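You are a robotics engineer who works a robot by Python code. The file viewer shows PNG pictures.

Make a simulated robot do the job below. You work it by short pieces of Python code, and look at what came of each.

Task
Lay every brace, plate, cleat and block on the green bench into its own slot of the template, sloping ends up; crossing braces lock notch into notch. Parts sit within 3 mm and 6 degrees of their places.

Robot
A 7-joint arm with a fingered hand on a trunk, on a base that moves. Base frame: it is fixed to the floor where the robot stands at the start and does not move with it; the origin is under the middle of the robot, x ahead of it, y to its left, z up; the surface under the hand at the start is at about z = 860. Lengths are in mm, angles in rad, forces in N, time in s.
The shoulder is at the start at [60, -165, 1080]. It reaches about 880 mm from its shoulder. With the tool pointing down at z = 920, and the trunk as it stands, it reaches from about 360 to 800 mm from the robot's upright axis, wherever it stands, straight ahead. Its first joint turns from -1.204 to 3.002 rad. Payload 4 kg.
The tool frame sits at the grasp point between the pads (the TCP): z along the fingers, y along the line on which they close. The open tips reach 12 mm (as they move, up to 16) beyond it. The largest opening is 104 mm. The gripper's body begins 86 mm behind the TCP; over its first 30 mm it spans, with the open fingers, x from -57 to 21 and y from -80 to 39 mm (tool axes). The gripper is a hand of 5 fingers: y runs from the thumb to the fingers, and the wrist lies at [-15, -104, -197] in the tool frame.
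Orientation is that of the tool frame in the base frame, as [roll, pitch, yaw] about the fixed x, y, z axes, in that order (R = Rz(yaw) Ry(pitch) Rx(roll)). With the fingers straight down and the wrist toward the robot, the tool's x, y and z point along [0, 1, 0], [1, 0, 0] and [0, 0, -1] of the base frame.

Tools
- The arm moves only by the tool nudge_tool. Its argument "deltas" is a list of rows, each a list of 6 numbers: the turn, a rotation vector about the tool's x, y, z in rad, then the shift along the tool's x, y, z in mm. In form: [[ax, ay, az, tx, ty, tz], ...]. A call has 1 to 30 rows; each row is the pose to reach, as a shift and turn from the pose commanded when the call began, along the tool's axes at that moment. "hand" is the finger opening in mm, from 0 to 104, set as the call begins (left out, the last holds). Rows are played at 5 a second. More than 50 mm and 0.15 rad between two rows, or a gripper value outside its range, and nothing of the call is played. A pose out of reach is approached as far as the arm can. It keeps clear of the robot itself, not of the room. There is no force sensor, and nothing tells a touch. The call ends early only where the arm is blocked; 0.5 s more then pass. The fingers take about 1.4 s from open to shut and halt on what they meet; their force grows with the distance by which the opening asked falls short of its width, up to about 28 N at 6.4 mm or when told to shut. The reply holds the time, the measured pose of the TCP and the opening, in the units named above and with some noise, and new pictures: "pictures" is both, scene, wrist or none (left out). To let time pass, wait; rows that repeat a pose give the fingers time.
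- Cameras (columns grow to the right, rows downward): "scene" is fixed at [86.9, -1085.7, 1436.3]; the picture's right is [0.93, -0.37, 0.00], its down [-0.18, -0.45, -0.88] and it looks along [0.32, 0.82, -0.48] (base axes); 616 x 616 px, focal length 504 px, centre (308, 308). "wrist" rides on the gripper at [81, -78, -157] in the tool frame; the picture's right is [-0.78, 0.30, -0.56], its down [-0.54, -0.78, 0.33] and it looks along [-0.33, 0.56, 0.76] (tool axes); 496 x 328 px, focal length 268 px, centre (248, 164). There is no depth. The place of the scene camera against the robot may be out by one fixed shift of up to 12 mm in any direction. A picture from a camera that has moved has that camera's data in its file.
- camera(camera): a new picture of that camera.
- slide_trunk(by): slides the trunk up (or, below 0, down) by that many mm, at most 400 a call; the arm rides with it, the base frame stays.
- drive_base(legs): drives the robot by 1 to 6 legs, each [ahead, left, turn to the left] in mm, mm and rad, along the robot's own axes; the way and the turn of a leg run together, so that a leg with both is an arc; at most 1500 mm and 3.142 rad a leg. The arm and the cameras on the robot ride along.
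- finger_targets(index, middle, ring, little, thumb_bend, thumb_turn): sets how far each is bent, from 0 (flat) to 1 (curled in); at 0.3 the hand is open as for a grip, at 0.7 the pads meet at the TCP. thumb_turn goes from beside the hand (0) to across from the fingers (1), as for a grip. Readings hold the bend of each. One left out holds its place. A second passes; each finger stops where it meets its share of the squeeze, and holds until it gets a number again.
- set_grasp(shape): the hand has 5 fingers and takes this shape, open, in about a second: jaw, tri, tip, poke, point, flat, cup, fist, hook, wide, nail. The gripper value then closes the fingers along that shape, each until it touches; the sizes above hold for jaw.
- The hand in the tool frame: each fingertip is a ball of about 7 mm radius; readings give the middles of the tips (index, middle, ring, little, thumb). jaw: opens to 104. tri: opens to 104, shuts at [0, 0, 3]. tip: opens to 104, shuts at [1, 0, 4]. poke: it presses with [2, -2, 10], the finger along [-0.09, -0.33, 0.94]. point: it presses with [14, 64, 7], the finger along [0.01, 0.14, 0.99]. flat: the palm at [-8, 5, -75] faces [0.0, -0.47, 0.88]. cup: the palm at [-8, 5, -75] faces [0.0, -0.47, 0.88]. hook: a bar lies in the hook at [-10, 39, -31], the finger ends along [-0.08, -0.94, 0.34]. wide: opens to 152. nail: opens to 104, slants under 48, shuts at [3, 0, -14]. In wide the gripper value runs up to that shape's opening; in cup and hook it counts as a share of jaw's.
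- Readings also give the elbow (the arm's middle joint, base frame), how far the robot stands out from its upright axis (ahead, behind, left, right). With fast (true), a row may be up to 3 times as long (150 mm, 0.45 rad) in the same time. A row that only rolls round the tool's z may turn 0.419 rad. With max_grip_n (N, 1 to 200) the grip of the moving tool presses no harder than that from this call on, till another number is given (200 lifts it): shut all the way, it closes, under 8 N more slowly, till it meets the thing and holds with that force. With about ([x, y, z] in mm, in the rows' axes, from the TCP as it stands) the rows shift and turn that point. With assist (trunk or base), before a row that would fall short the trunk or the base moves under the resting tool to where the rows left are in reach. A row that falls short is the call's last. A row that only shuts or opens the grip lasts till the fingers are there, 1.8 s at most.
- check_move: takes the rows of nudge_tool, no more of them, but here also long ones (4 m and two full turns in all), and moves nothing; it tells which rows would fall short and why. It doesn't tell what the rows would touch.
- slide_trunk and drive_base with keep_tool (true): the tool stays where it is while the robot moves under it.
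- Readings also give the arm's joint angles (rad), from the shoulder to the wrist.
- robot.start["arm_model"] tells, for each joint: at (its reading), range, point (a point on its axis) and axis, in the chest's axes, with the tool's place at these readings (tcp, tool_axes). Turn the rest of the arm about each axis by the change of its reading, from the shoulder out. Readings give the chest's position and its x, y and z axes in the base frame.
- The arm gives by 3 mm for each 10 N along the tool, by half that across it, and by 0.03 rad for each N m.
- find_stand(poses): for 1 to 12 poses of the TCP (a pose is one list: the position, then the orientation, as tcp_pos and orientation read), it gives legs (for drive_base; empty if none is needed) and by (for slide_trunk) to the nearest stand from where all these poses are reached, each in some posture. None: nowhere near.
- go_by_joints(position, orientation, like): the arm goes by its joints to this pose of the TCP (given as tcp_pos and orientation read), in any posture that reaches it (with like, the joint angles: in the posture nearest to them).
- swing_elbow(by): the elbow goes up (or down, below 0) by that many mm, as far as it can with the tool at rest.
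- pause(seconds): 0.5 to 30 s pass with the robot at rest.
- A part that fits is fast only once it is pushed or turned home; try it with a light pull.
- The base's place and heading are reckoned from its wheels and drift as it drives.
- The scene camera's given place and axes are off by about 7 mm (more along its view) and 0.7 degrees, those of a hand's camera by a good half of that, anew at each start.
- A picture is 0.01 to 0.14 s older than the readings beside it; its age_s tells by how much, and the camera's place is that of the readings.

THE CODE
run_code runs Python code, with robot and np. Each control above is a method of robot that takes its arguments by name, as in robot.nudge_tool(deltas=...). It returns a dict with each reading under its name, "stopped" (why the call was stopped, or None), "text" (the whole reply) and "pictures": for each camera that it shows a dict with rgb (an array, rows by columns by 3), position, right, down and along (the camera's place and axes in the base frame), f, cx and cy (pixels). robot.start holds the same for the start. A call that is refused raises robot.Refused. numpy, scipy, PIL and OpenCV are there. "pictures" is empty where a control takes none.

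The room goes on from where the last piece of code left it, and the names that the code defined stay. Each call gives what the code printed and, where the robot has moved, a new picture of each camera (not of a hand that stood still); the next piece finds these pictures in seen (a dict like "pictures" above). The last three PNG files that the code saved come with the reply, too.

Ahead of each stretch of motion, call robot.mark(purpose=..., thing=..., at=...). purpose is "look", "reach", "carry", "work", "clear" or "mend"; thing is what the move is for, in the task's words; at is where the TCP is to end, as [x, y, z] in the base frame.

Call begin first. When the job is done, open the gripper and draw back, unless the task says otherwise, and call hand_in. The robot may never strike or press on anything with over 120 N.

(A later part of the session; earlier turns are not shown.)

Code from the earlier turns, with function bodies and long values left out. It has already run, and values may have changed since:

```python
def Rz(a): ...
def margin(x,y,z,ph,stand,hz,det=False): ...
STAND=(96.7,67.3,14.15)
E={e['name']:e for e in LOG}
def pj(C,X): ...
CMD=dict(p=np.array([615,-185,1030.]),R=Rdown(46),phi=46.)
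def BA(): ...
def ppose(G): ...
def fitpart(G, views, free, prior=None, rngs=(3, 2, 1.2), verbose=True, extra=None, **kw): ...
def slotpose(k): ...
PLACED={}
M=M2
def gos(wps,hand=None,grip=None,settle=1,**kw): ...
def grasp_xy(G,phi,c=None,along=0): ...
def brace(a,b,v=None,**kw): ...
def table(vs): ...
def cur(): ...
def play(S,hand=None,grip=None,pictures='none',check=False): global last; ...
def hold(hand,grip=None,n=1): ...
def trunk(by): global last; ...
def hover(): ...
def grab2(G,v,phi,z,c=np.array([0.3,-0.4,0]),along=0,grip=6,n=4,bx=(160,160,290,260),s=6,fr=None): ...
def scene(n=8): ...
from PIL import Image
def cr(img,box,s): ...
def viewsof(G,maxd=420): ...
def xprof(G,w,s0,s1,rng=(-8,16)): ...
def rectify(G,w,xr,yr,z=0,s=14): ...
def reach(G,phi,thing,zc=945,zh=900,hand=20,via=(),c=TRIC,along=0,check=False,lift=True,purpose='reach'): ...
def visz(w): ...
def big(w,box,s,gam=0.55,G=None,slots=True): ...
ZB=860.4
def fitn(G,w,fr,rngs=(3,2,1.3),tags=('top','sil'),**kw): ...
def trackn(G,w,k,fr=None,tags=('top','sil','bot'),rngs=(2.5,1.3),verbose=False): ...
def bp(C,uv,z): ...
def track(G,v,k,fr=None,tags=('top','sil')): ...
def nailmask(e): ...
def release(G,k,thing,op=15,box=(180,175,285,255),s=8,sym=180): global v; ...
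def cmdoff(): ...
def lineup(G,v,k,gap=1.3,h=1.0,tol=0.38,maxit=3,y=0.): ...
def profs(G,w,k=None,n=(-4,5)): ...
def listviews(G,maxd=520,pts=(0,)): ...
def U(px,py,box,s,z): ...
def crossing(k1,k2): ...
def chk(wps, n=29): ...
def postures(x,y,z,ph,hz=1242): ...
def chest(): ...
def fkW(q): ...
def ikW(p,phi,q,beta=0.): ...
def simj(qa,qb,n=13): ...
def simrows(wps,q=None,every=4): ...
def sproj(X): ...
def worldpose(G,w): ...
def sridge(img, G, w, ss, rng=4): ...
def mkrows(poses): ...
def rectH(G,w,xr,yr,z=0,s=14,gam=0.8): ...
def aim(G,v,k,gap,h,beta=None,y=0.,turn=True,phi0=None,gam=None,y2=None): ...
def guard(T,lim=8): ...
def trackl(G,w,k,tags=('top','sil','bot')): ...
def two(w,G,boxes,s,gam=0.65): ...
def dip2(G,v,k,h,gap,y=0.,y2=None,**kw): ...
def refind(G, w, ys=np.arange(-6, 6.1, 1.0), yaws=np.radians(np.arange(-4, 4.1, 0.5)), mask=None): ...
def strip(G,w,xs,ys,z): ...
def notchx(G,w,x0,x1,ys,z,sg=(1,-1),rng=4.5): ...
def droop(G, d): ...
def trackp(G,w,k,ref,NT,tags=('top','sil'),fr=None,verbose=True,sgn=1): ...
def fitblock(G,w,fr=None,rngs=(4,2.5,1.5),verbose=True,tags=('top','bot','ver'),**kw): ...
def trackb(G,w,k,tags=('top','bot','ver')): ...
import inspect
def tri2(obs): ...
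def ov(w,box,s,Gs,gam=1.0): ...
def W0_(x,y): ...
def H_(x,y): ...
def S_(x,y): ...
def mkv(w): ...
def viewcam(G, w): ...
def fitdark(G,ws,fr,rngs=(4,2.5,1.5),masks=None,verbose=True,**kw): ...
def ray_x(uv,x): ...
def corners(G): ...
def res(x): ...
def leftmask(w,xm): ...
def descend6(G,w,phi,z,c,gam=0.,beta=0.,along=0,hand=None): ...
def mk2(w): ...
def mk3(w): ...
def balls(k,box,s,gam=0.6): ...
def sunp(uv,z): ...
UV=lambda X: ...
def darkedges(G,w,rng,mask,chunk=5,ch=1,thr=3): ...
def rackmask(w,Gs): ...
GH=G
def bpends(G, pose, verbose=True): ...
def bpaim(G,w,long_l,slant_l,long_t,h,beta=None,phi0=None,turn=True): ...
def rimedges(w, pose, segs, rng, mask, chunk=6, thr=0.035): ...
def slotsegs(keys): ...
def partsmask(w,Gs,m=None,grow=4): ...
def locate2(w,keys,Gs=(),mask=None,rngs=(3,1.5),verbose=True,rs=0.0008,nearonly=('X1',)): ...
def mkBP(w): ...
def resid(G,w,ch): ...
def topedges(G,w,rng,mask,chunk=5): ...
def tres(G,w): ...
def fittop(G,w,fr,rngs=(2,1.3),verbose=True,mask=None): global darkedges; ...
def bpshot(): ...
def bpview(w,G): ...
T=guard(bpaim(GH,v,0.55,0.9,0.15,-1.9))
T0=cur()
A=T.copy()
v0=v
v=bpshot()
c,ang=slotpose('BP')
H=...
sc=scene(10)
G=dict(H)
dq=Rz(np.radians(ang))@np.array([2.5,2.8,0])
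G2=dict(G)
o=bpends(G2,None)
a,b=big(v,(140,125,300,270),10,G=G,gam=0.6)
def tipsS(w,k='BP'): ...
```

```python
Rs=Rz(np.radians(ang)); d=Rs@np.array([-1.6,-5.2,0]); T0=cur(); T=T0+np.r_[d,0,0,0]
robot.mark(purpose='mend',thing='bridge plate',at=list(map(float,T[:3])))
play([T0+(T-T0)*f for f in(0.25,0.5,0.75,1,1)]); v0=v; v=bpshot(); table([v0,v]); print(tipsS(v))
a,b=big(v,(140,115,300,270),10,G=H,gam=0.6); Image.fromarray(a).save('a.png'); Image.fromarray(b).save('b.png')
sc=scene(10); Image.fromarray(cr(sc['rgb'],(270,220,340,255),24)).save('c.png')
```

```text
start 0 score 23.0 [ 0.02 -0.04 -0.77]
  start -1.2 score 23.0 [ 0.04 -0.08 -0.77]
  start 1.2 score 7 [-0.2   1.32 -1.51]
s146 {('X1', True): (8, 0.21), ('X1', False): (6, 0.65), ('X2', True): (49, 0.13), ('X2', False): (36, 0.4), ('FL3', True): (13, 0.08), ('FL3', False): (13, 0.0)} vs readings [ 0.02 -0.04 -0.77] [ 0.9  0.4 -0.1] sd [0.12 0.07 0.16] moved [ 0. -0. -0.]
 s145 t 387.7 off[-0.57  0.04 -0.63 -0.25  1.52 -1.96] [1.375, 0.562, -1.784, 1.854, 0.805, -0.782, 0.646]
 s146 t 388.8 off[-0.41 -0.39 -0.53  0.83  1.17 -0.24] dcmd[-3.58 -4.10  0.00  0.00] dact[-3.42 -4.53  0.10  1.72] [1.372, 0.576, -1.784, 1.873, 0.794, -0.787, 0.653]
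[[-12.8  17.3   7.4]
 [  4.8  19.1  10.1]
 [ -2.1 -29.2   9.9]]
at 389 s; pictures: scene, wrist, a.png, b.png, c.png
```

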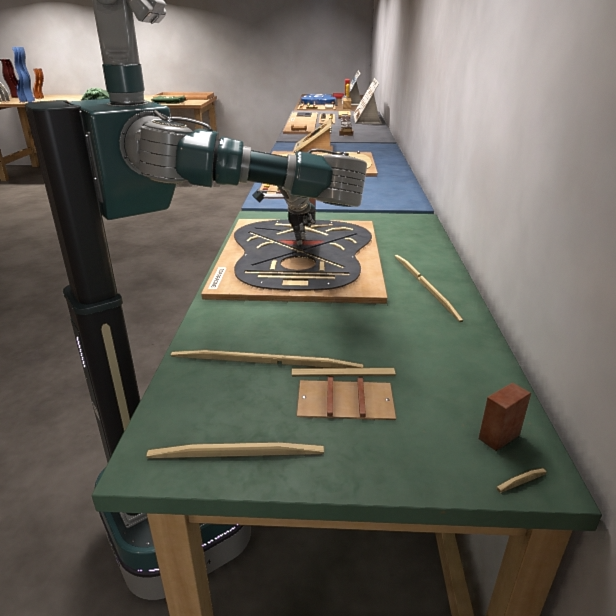

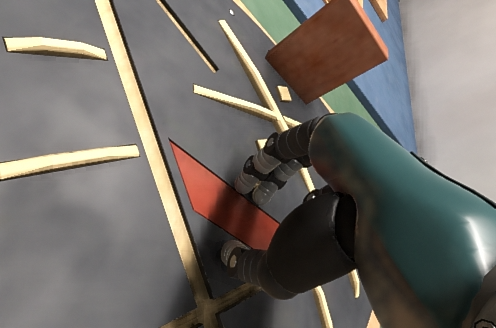

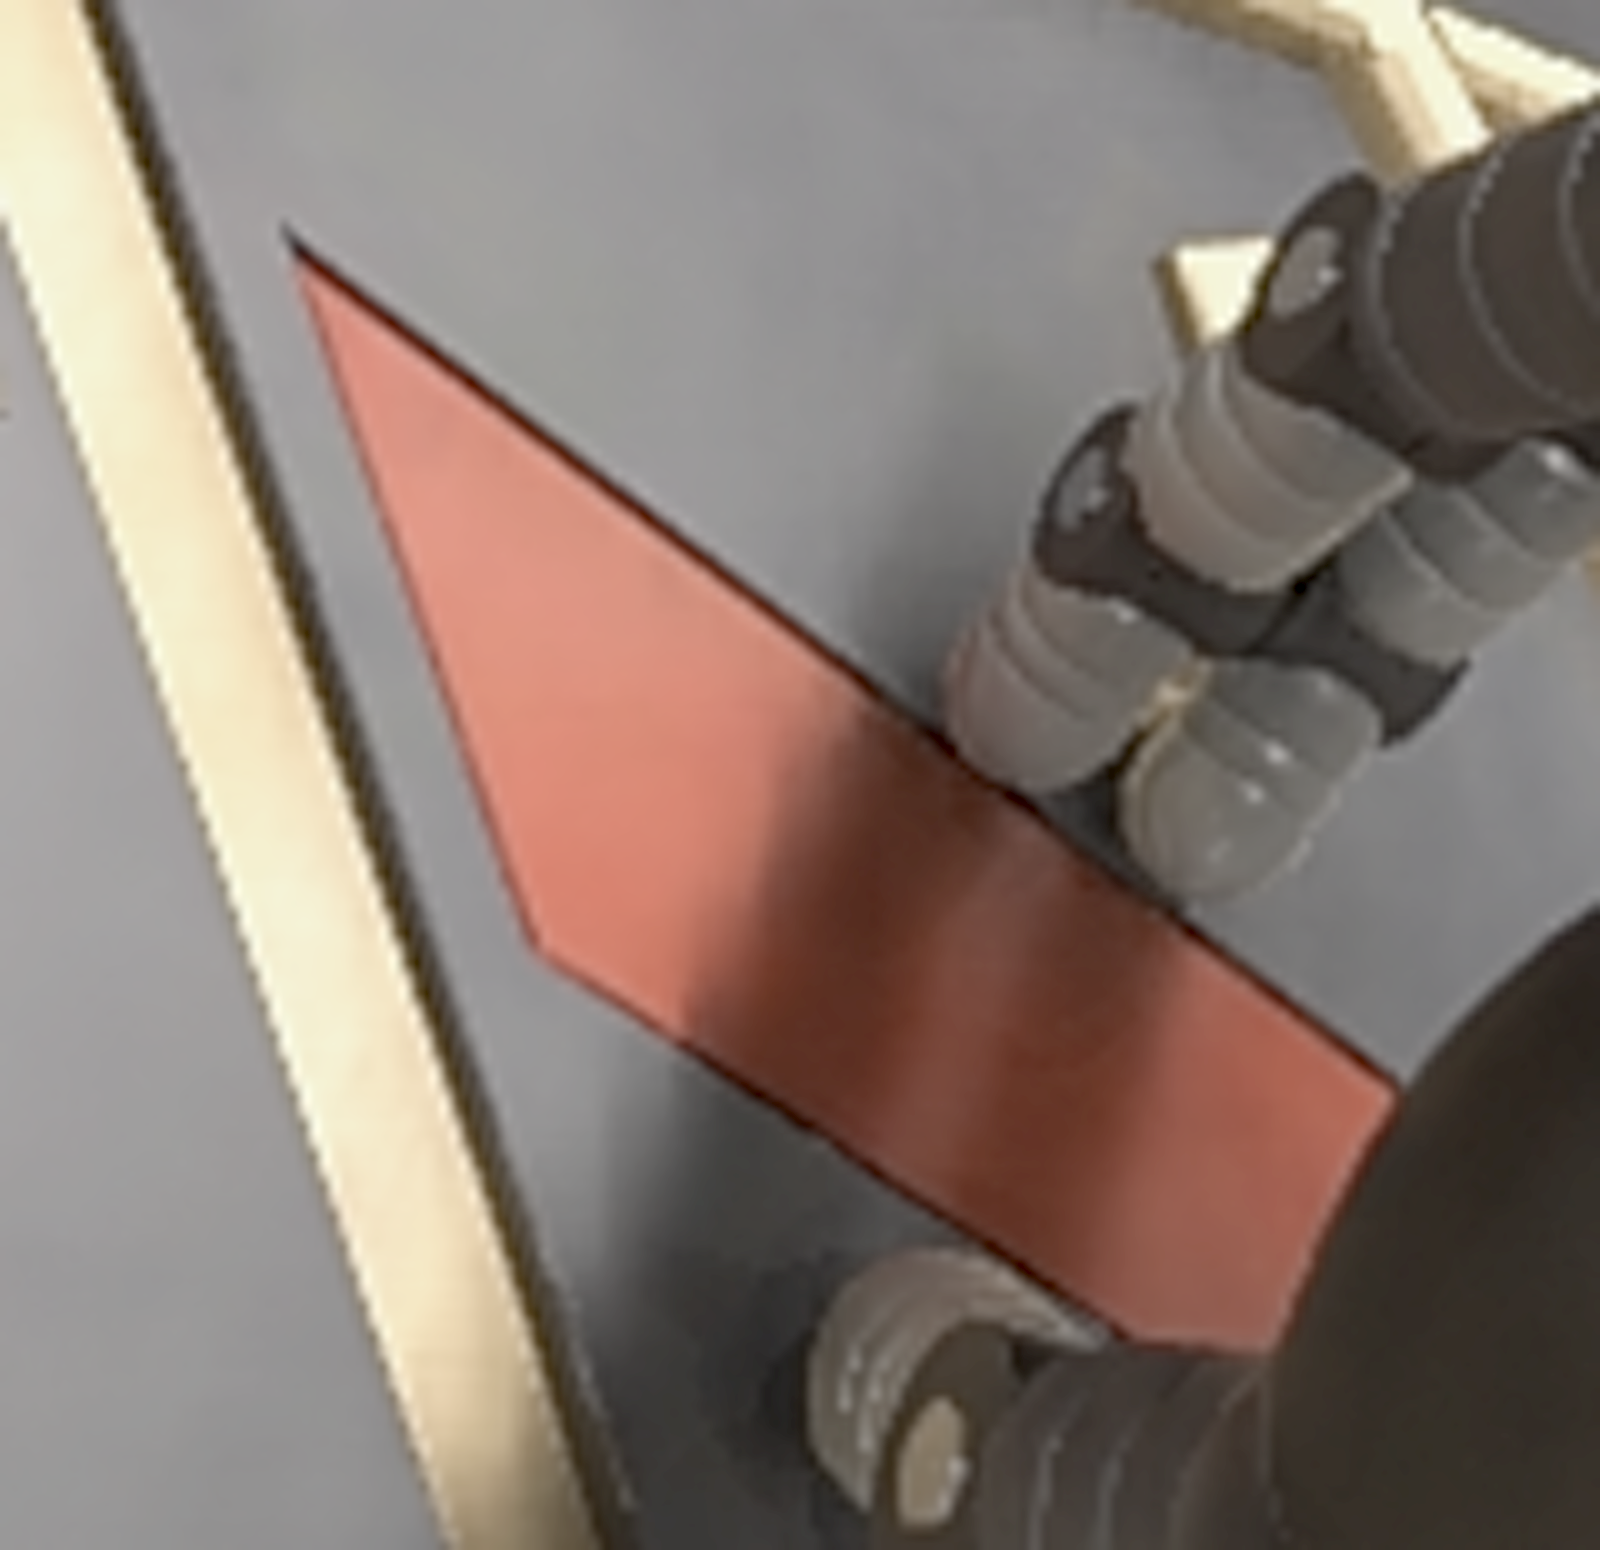

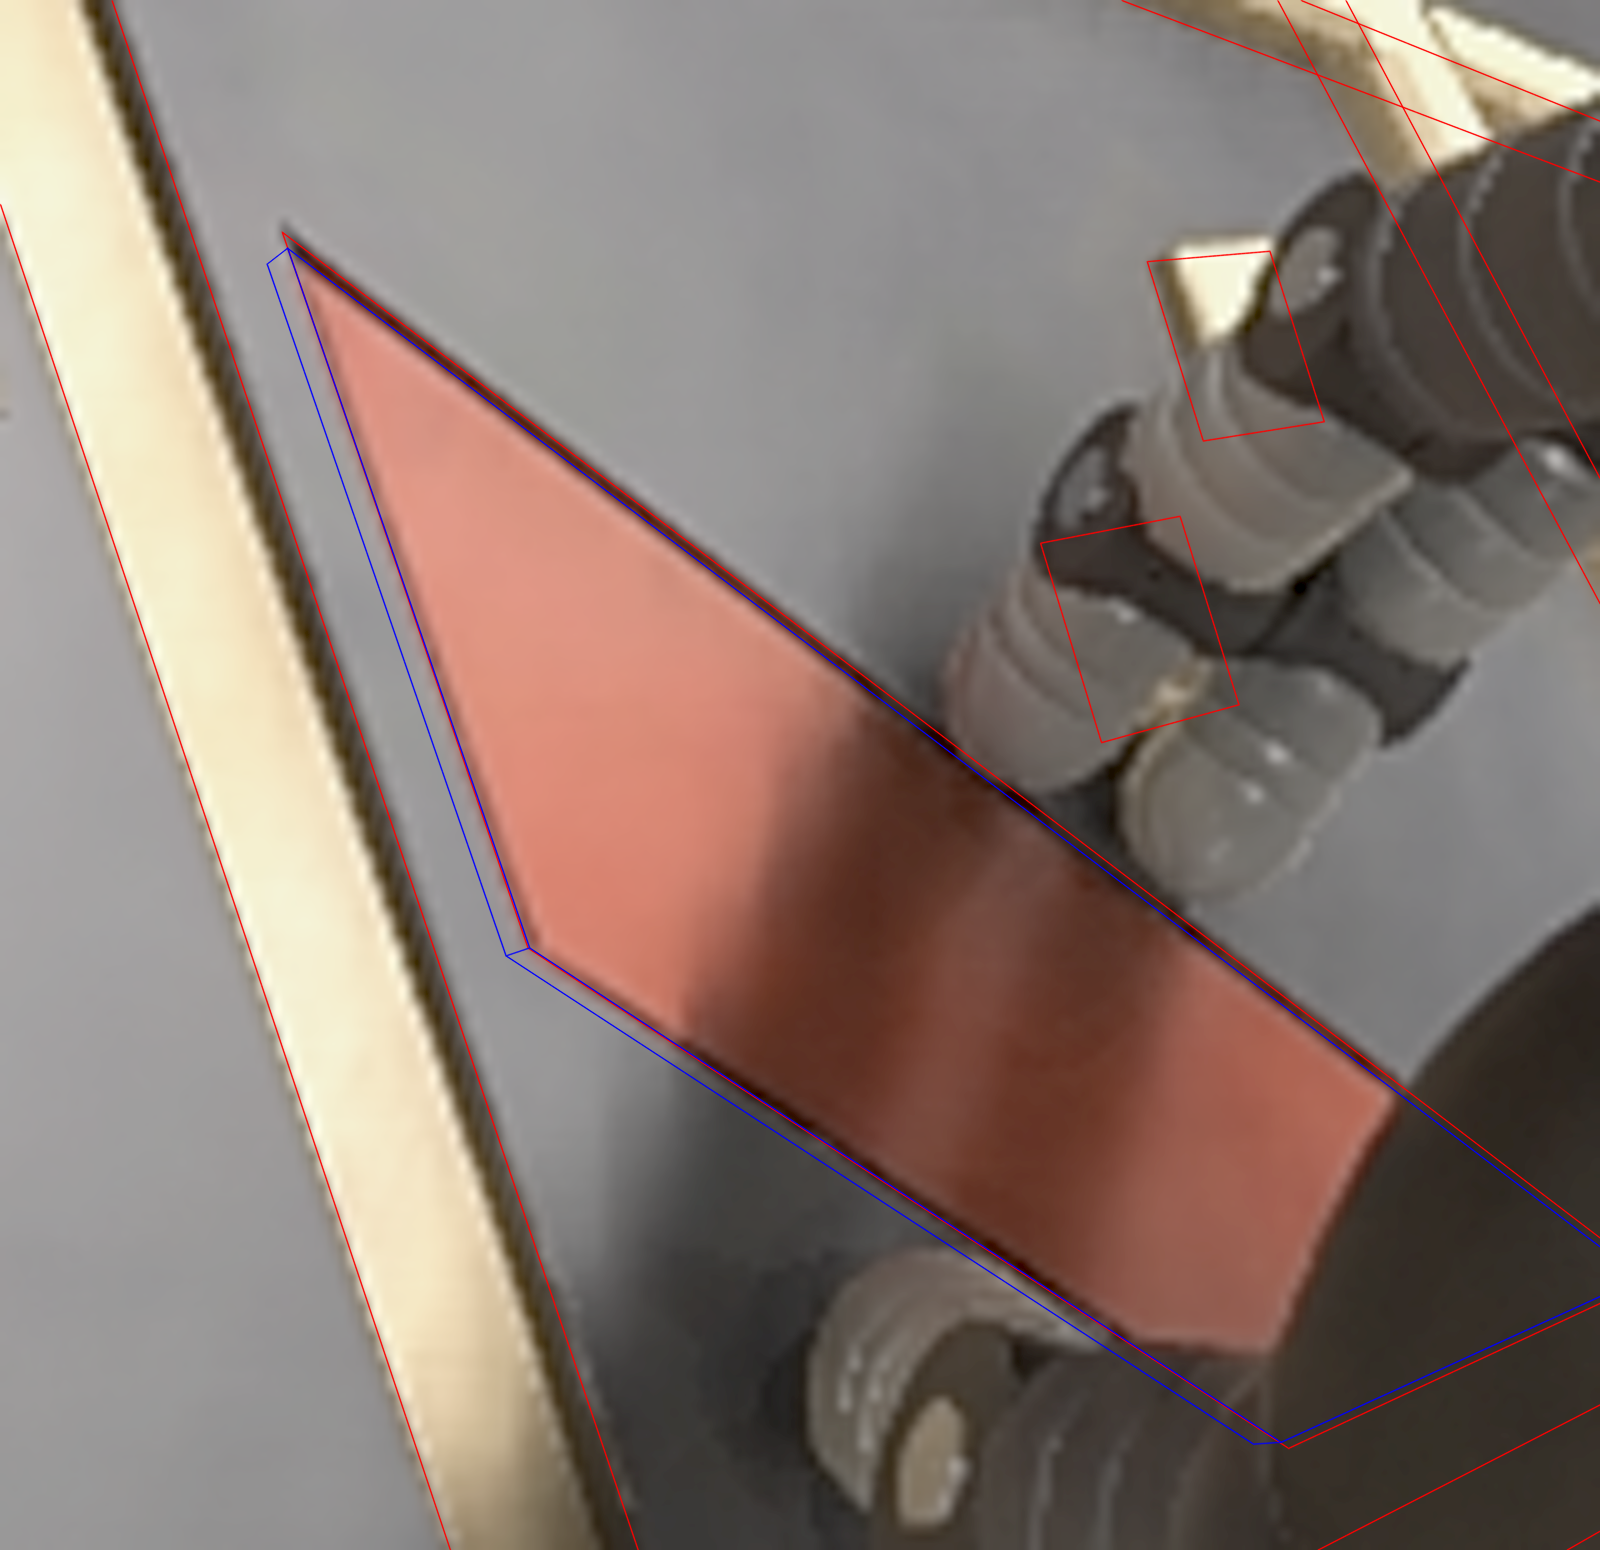

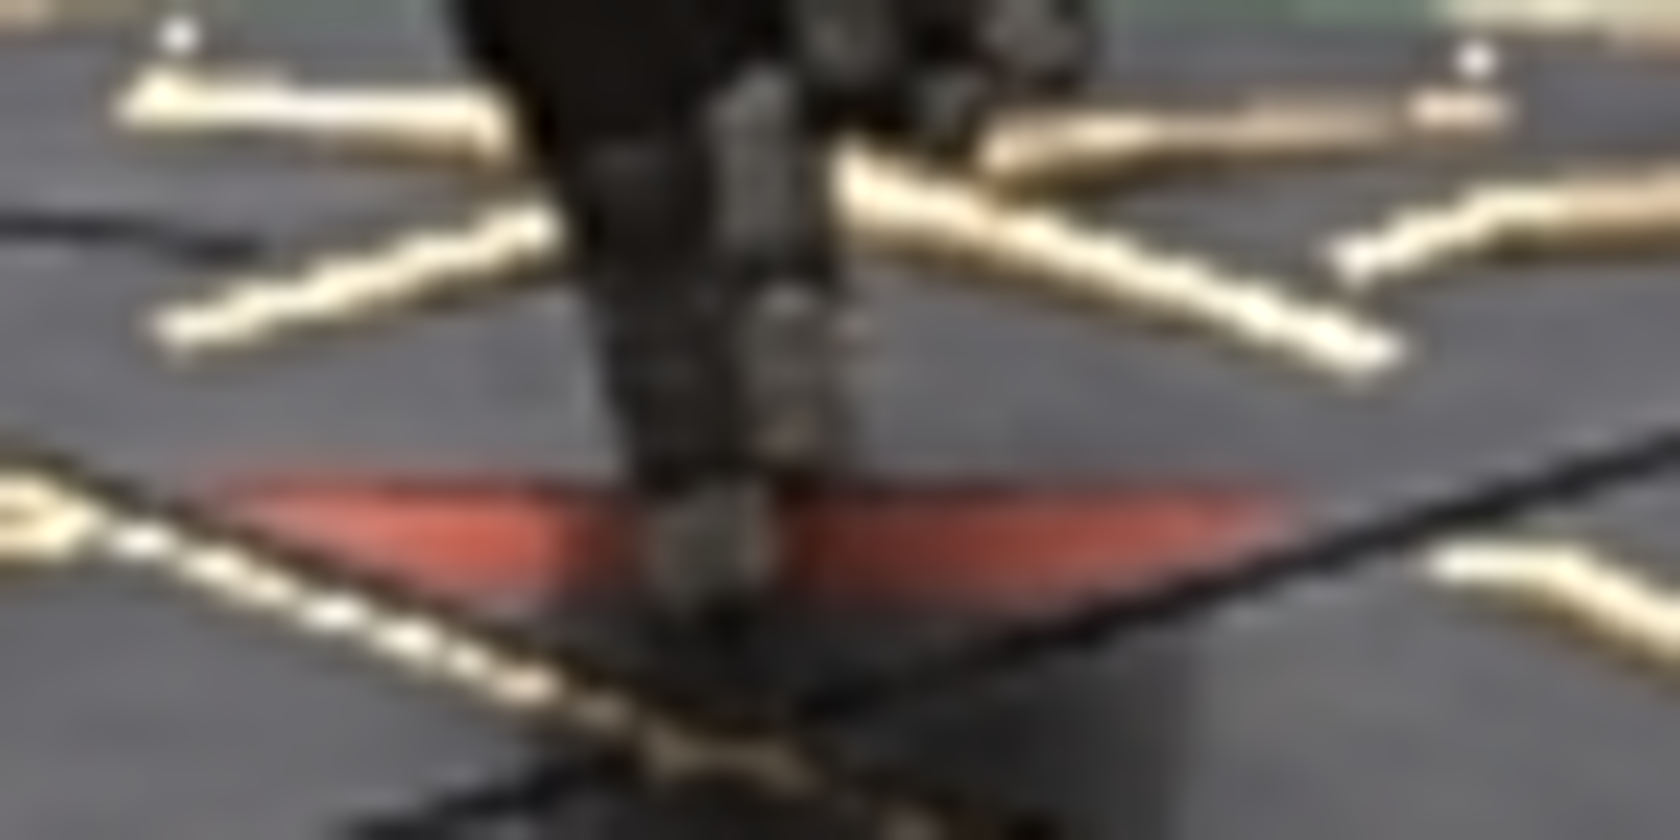

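```python
PLACED['BP']=H
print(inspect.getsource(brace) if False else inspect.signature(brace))
print({k:(round(float(x),2) if not isinstance(x,(list,tuple)) else x) for k,x in PLACED['T1'].items() if k!='_ms'})
print({k:(round(float(x),2) if not isinstance(x,(list,tuple)) else x) for k,x in PLACED['T2'].items() if k!='_ms'})
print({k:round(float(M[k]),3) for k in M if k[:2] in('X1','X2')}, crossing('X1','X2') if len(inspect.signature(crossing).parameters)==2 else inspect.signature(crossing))
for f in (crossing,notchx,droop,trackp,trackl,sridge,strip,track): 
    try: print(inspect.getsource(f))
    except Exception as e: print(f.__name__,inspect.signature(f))
GXA=dict(x=796.5,y=-98.,z=ZB,yaw=np.arctan2(95+291,818-775),L=390,W=8.5,H=16)
L_=listviews(GXA,maxd=620,pts=(-190,-100,30,120,190))
sc=scene(10); Image.fromarray(cr(sc['rgb'],(385,245,475,330),16)).save('a.png')
```

```text
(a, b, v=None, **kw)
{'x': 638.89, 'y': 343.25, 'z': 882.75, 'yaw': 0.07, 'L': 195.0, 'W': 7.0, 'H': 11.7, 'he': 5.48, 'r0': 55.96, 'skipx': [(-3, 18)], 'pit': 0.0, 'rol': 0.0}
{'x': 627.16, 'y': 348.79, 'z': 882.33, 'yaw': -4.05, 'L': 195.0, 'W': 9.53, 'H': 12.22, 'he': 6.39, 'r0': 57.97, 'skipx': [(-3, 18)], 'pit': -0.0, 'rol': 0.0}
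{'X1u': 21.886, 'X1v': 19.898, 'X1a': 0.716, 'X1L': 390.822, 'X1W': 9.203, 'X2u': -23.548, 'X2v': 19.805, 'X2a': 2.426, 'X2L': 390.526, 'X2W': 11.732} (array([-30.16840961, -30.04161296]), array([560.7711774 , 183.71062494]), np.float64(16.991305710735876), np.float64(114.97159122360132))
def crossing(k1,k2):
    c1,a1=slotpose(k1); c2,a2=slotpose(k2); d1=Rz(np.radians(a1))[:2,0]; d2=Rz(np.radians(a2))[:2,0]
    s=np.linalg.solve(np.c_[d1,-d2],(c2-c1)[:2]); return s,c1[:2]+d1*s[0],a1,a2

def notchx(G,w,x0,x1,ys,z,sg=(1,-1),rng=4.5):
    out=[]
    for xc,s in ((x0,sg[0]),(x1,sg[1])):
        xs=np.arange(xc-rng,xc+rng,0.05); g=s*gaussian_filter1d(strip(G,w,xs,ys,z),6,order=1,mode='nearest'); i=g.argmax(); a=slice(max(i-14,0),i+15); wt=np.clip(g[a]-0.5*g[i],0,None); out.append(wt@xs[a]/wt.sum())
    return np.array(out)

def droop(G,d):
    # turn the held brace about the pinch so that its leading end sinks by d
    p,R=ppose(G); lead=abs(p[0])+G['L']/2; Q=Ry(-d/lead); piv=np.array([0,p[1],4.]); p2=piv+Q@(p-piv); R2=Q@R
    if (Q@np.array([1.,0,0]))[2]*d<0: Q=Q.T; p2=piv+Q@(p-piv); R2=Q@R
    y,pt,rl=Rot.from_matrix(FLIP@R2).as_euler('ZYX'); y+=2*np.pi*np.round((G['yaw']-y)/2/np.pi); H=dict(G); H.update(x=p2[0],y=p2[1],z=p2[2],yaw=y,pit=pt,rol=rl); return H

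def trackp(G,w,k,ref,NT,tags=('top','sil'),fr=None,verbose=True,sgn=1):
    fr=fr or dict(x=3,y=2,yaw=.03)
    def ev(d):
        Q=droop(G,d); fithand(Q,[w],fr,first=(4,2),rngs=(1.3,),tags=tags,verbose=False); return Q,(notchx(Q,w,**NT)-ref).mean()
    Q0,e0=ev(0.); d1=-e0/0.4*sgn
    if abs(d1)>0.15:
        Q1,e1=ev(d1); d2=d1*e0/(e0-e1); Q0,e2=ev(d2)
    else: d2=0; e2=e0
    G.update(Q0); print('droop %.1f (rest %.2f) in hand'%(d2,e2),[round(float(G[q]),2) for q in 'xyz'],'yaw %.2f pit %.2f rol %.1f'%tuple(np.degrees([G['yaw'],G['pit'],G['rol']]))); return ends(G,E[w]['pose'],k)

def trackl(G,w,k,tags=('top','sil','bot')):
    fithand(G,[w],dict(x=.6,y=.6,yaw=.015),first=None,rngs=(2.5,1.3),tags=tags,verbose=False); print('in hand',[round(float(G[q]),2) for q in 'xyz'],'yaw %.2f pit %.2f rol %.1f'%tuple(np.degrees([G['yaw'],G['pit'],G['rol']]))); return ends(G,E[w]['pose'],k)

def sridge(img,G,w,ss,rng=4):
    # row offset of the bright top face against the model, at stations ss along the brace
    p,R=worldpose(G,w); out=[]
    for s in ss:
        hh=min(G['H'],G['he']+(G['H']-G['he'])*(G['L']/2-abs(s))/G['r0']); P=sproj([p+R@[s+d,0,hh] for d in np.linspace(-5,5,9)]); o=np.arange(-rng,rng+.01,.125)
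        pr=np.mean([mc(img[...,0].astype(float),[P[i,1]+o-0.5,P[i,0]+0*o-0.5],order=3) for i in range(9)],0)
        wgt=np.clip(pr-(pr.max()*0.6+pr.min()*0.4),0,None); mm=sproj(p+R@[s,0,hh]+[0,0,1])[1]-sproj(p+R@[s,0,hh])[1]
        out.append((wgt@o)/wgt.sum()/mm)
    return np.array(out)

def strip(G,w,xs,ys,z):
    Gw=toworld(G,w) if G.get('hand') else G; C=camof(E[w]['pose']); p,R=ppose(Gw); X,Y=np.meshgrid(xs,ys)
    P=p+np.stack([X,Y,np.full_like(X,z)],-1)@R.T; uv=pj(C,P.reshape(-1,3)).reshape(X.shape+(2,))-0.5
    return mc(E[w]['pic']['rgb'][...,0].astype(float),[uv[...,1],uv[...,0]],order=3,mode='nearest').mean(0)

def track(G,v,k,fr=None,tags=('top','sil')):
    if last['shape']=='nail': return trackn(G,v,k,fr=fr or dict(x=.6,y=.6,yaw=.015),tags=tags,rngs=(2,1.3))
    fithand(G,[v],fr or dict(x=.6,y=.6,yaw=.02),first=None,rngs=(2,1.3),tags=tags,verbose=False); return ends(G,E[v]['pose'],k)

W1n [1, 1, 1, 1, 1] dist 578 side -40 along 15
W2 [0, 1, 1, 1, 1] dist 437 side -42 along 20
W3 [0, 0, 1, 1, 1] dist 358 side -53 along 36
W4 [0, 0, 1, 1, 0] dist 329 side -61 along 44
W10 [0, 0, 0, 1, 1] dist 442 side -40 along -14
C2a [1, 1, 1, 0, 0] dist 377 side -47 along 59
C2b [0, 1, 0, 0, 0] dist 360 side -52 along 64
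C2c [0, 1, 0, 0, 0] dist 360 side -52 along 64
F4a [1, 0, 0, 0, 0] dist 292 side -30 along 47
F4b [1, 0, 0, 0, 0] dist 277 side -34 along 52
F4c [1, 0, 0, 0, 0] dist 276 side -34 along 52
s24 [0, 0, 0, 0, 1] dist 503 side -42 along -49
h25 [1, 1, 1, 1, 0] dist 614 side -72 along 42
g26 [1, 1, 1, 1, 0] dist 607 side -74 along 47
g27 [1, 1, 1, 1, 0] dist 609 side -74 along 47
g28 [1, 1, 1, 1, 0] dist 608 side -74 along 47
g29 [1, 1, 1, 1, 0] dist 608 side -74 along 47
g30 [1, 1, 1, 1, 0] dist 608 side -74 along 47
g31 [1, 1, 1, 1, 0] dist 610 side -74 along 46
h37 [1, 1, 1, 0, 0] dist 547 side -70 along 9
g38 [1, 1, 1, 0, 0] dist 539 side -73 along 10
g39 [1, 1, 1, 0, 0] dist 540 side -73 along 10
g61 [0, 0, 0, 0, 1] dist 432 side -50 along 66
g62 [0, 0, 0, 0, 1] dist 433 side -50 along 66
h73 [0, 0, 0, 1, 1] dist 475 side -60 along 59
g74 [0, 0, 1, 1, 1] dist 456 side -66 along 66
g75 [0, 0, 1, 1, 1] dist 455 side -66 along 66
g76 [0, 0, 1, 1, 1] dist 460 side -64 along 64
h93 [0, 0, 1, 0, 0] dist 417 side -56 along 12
at 389 s; pictures: a.png
```

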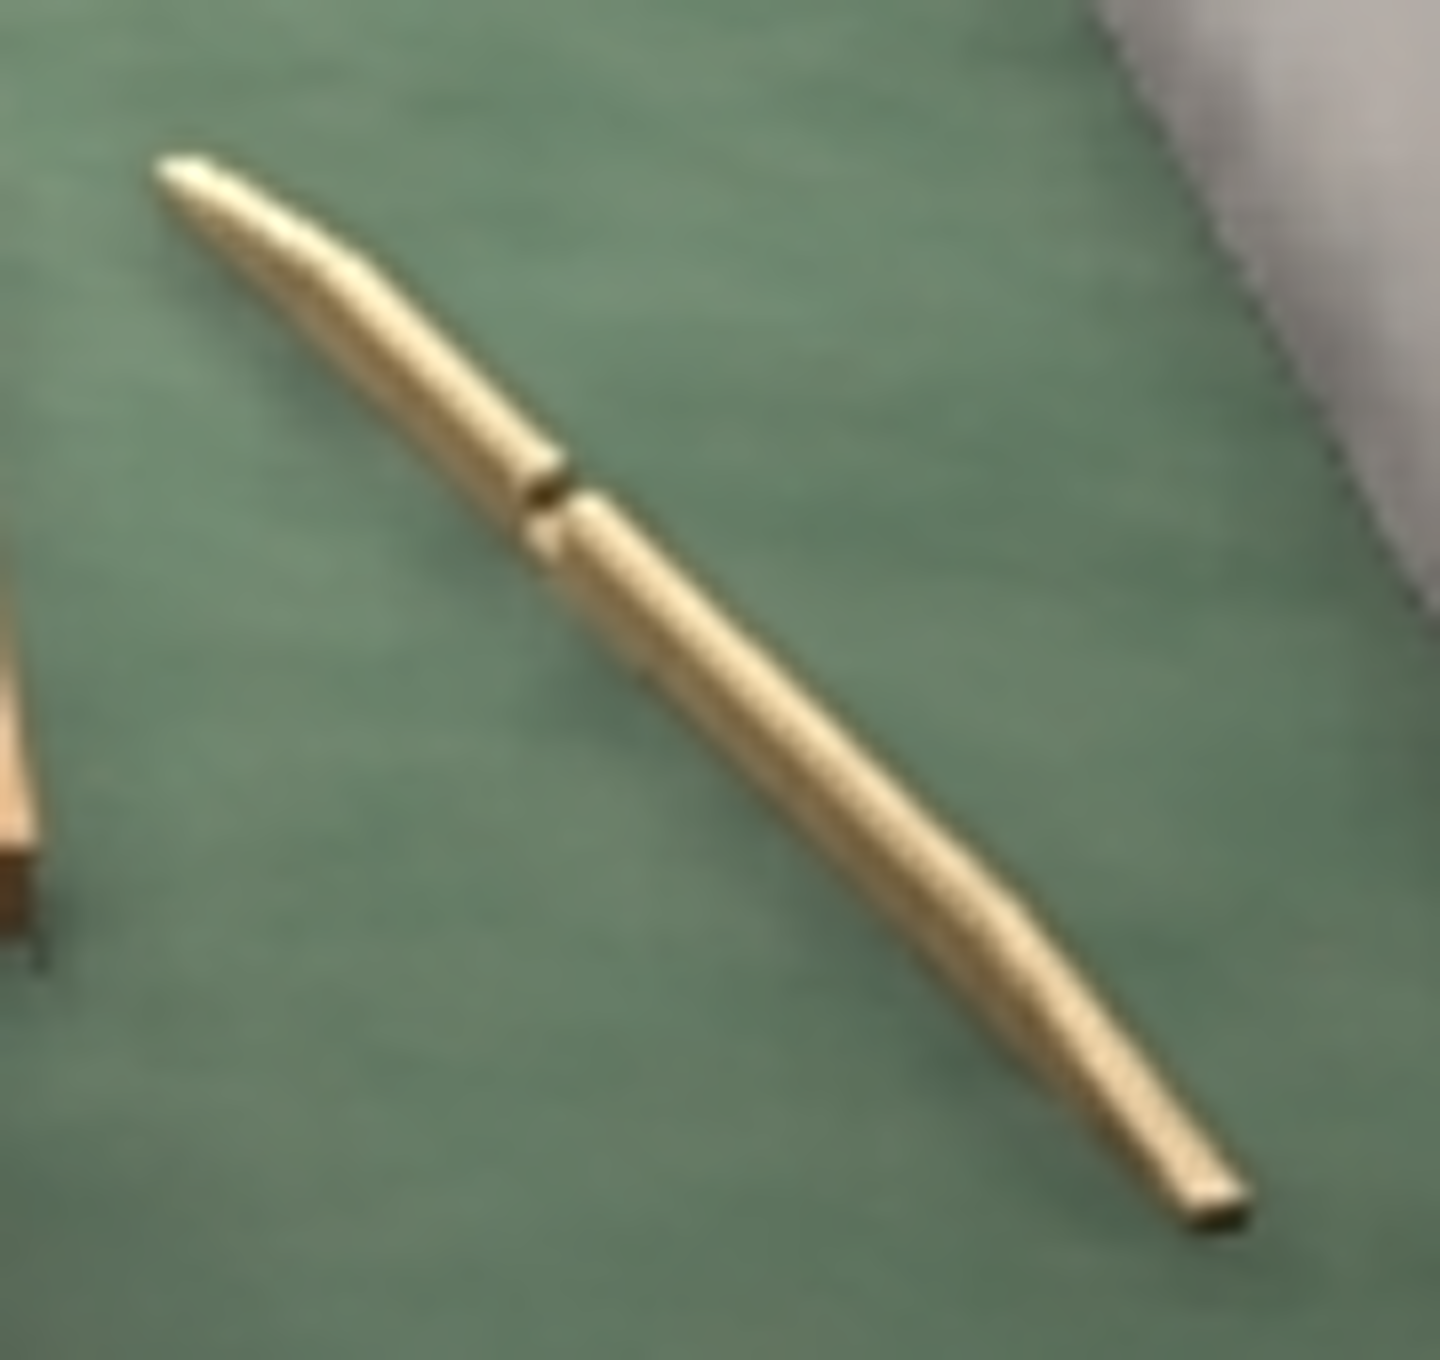

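```python
GXA=brace((775,-291),(818,95),L=390.,W=8.5,H=17.,he=5.5,r0=80.,skipx=[(20,40)]); GXA['z']=ZB; print({k:x for k,x in GXA.items() if k!='_ms'})
ws=['W1n','W2','W3','C2a']
fitpart(GXA,ws,dict(x=5,y=5,yaw=.03),rngs=(4,2.5,1.5),chunk=5,thr=6,tags=('top','sil'))
fitpart(GXA,ws,dict(x=3,y=3,yaw=.02,H=3,he=2,r0=15,L=2),rngs=(2.5,1.5,1.2),chunk=5,thr=6)
def around(G,w,pad=12,smax=5):
    p,R=ppose(G); C=viewcam(G,w); uv=pj(C,np.array([p+R[:,0]*s+R[:,2]*h for s in np.linspace(-G['L']/2,G['L']/2,40) for h in(0,G['H'])])); uv=uv[(uv[:,0]>0)&(uv[:,0]<496)&(uv[:,1]>0)&(uv[:,1]<328)]
    b=(max(0,int(uv[:,0].min())-pad),max(0,int(uv[:,1].min())-pad),min(496,int(uv[:,0].max())+pad),min(328,int(uv[:,1].max())+pad)); s=int(min(smax,1800//(b[2]-b[0]),1300//(b[3]-b[1]))); return ov(w,b,s,[G],0.85)
for n,w in zip('abc',('W1n','W2','C2a')): Image.fromarray(around(GXA,w,smax=8)).save(n+'.png')
hz=chest()[0][2]; print(margin(GXA['x'],GXA['y'],871,-6.4,STAND,hz,True)); c,a=slotpose('X1'); print(c,a,margin(c[0],c[1],895,107,STAND,hz,True))
```

```text
{'x': np.float64(796.5), 'y': np.float64(-98.0), 'z': 860.4, 'yaw': 1.4598547723901076, 'L': 390.0, 'W': 8.5, 'H': 17.0, 'he': 5.5, 'r0': 80.0, 'skipx': [(20, 40)]}
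n 99 med 0.14 out 8 | x 803.88(0.13) y -89.37(0.98) yaw 82.07(0.05)deg
n 189 med 0.10 out 1 | x 806.17(0.20) y -91.52(1.17) yaw 82.09(0.03)deg H 14.58(0.10) he 4.02(0.29) r0 72.77(1.87) L 389.96(1.99)
(np.float64(0.6583578850479378), array([ 1.43877475,  0.91243844, -1.90549946,  1.3722688 ,  0.89438642, -0.77682431,  1.24231248]), array([ 279.85537642, -418.38195844,  -35.36276206]))
[589.62270911 192.52663635 885.94066388] 16.991305710735876 (np.float64(0.8710900875539405), array([ 1.34686039,  0.63318715, -1.69453991,  1.56771695,  1.89802796, -0.84790769, -0.90377338]), array([ 337.84821547, -346.18417168,  -65.38165747]))
at 389 s; pictures: a.png, b.png, c.png
```

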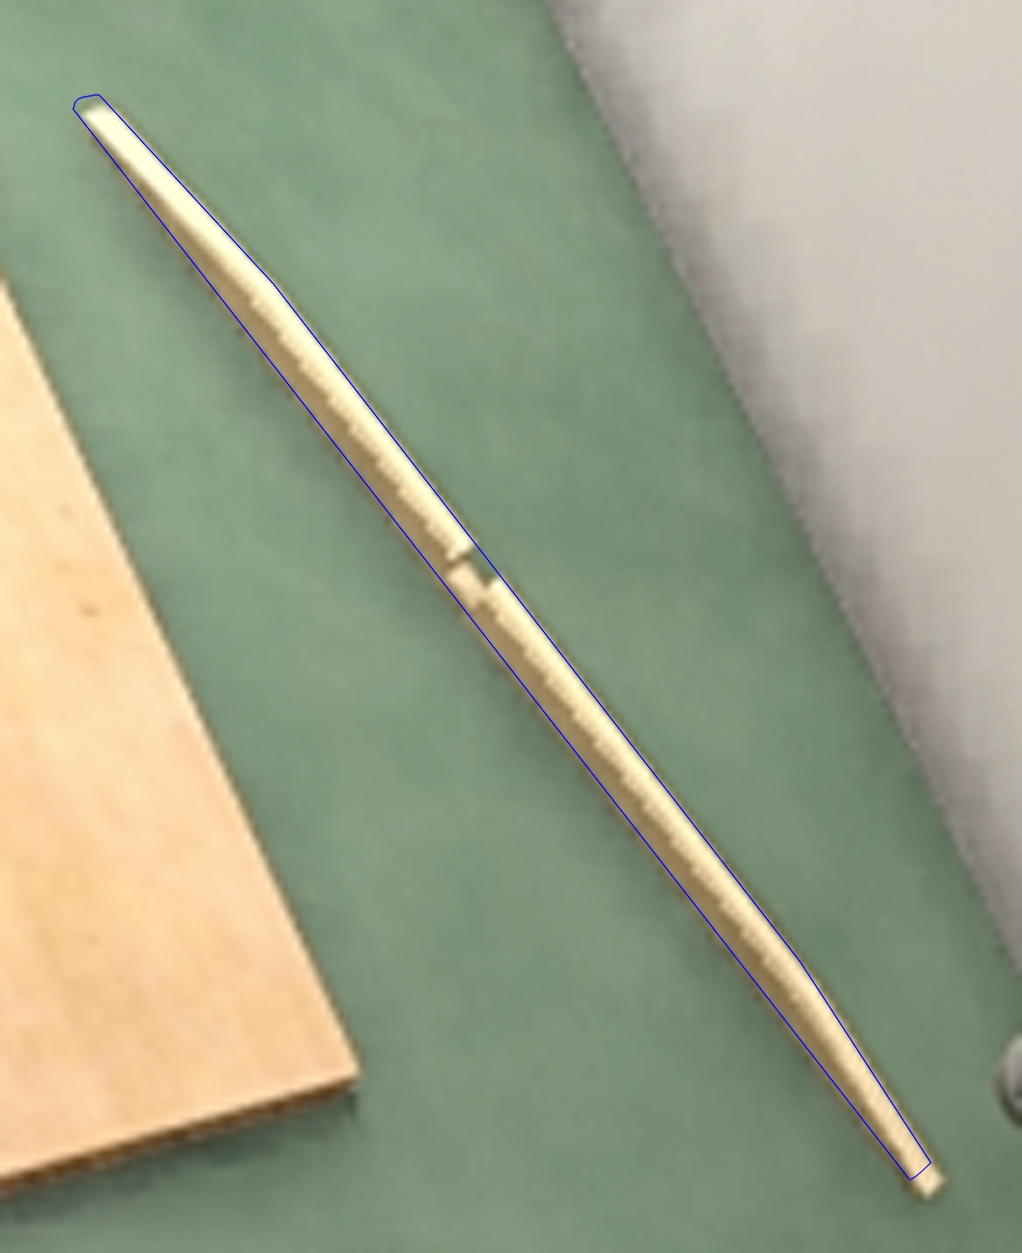

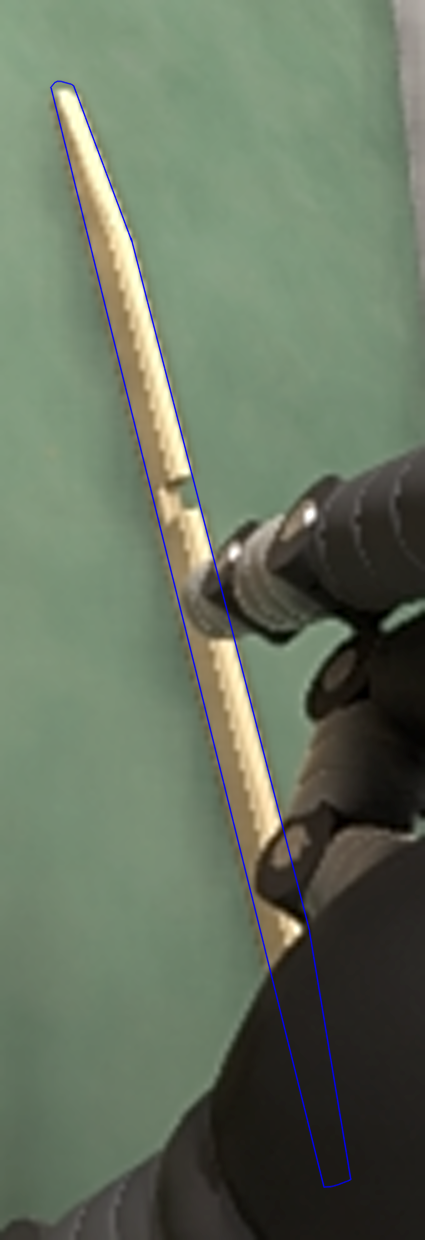

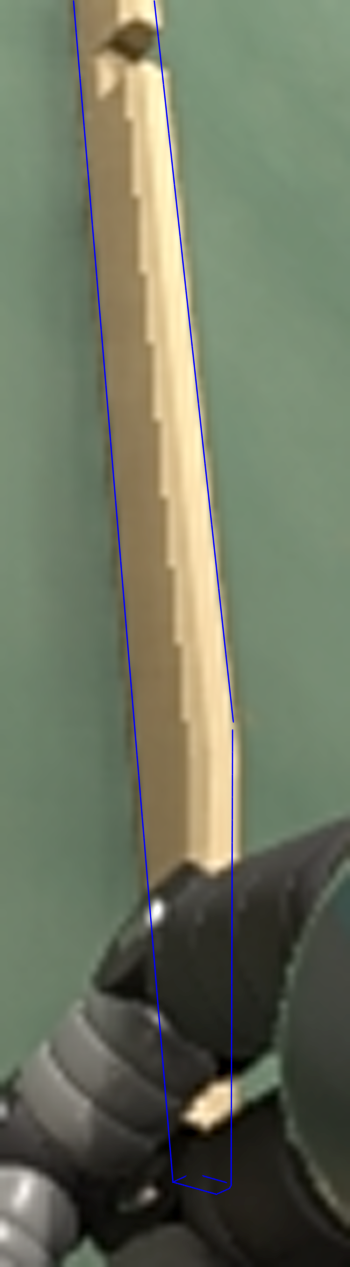

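```python
d=Rz(GXA['yaw'])@np.array([-6.,0,0]); GXA.update(x=GXA['x']+d[0]-1,y=GXA['y']+d[1],L=390.,H=15.,he=4.8,r0=75.)
phi=np.degrees(GXA['yaw'])-90; gx,gy=grasp_xy(GXA,phi,np.array([0,-0.6,0])); p=cur()
robot.mark(purpose='reach',thing='narrow X brace',at=[float(gx),float(gy),873.])
wp=[(p[0],p[1],935,p[3],3,-1),(gx-15,gy+25,930,phi+5,0,0),(gx,gy,915,phi,0,0),(gx,gy,897,phi,0,0)]
gos(wp,hand=21,blend=40,vmax=46,acc=14,vstart=8)
vXA=hover()
fitpart(GXA,[vXA],dict(x=4,y=4,yaw=.02),rngs=(5,3,2,1.3),chunk=5,thr=6,mask=mkv(vXA))
Image.fromarray(ov(vXA,(0,40,400,328),4,[GXA],0.8)).save('b.png')
Image.fromarray(rectify(GXA,vXA,(0,60),(-14,14),z=15,s=25)).save('a.png')
```

```text
t 392.4 tcp [803.7 -96.8 895.1] phi -7.95 z-ax [-0.001  0.004 -1.   ] open 21.3 stopped None
  q [1.344, 0.969, -1.684, 1.435, 0.852, -0.908, 1.18] elbow [455.7, -284.9, 1195.7] chest [99.5, 68.3, 1244.8]
offset [-1.5  0.3 -1.9]
n 80 med 0.21 out 1 | x 803.47(0.19) y -96.02(1.22) yaw 81.75(0.04)deg
at 392 s; pictures: scene, wrist, b.png, a.png
```

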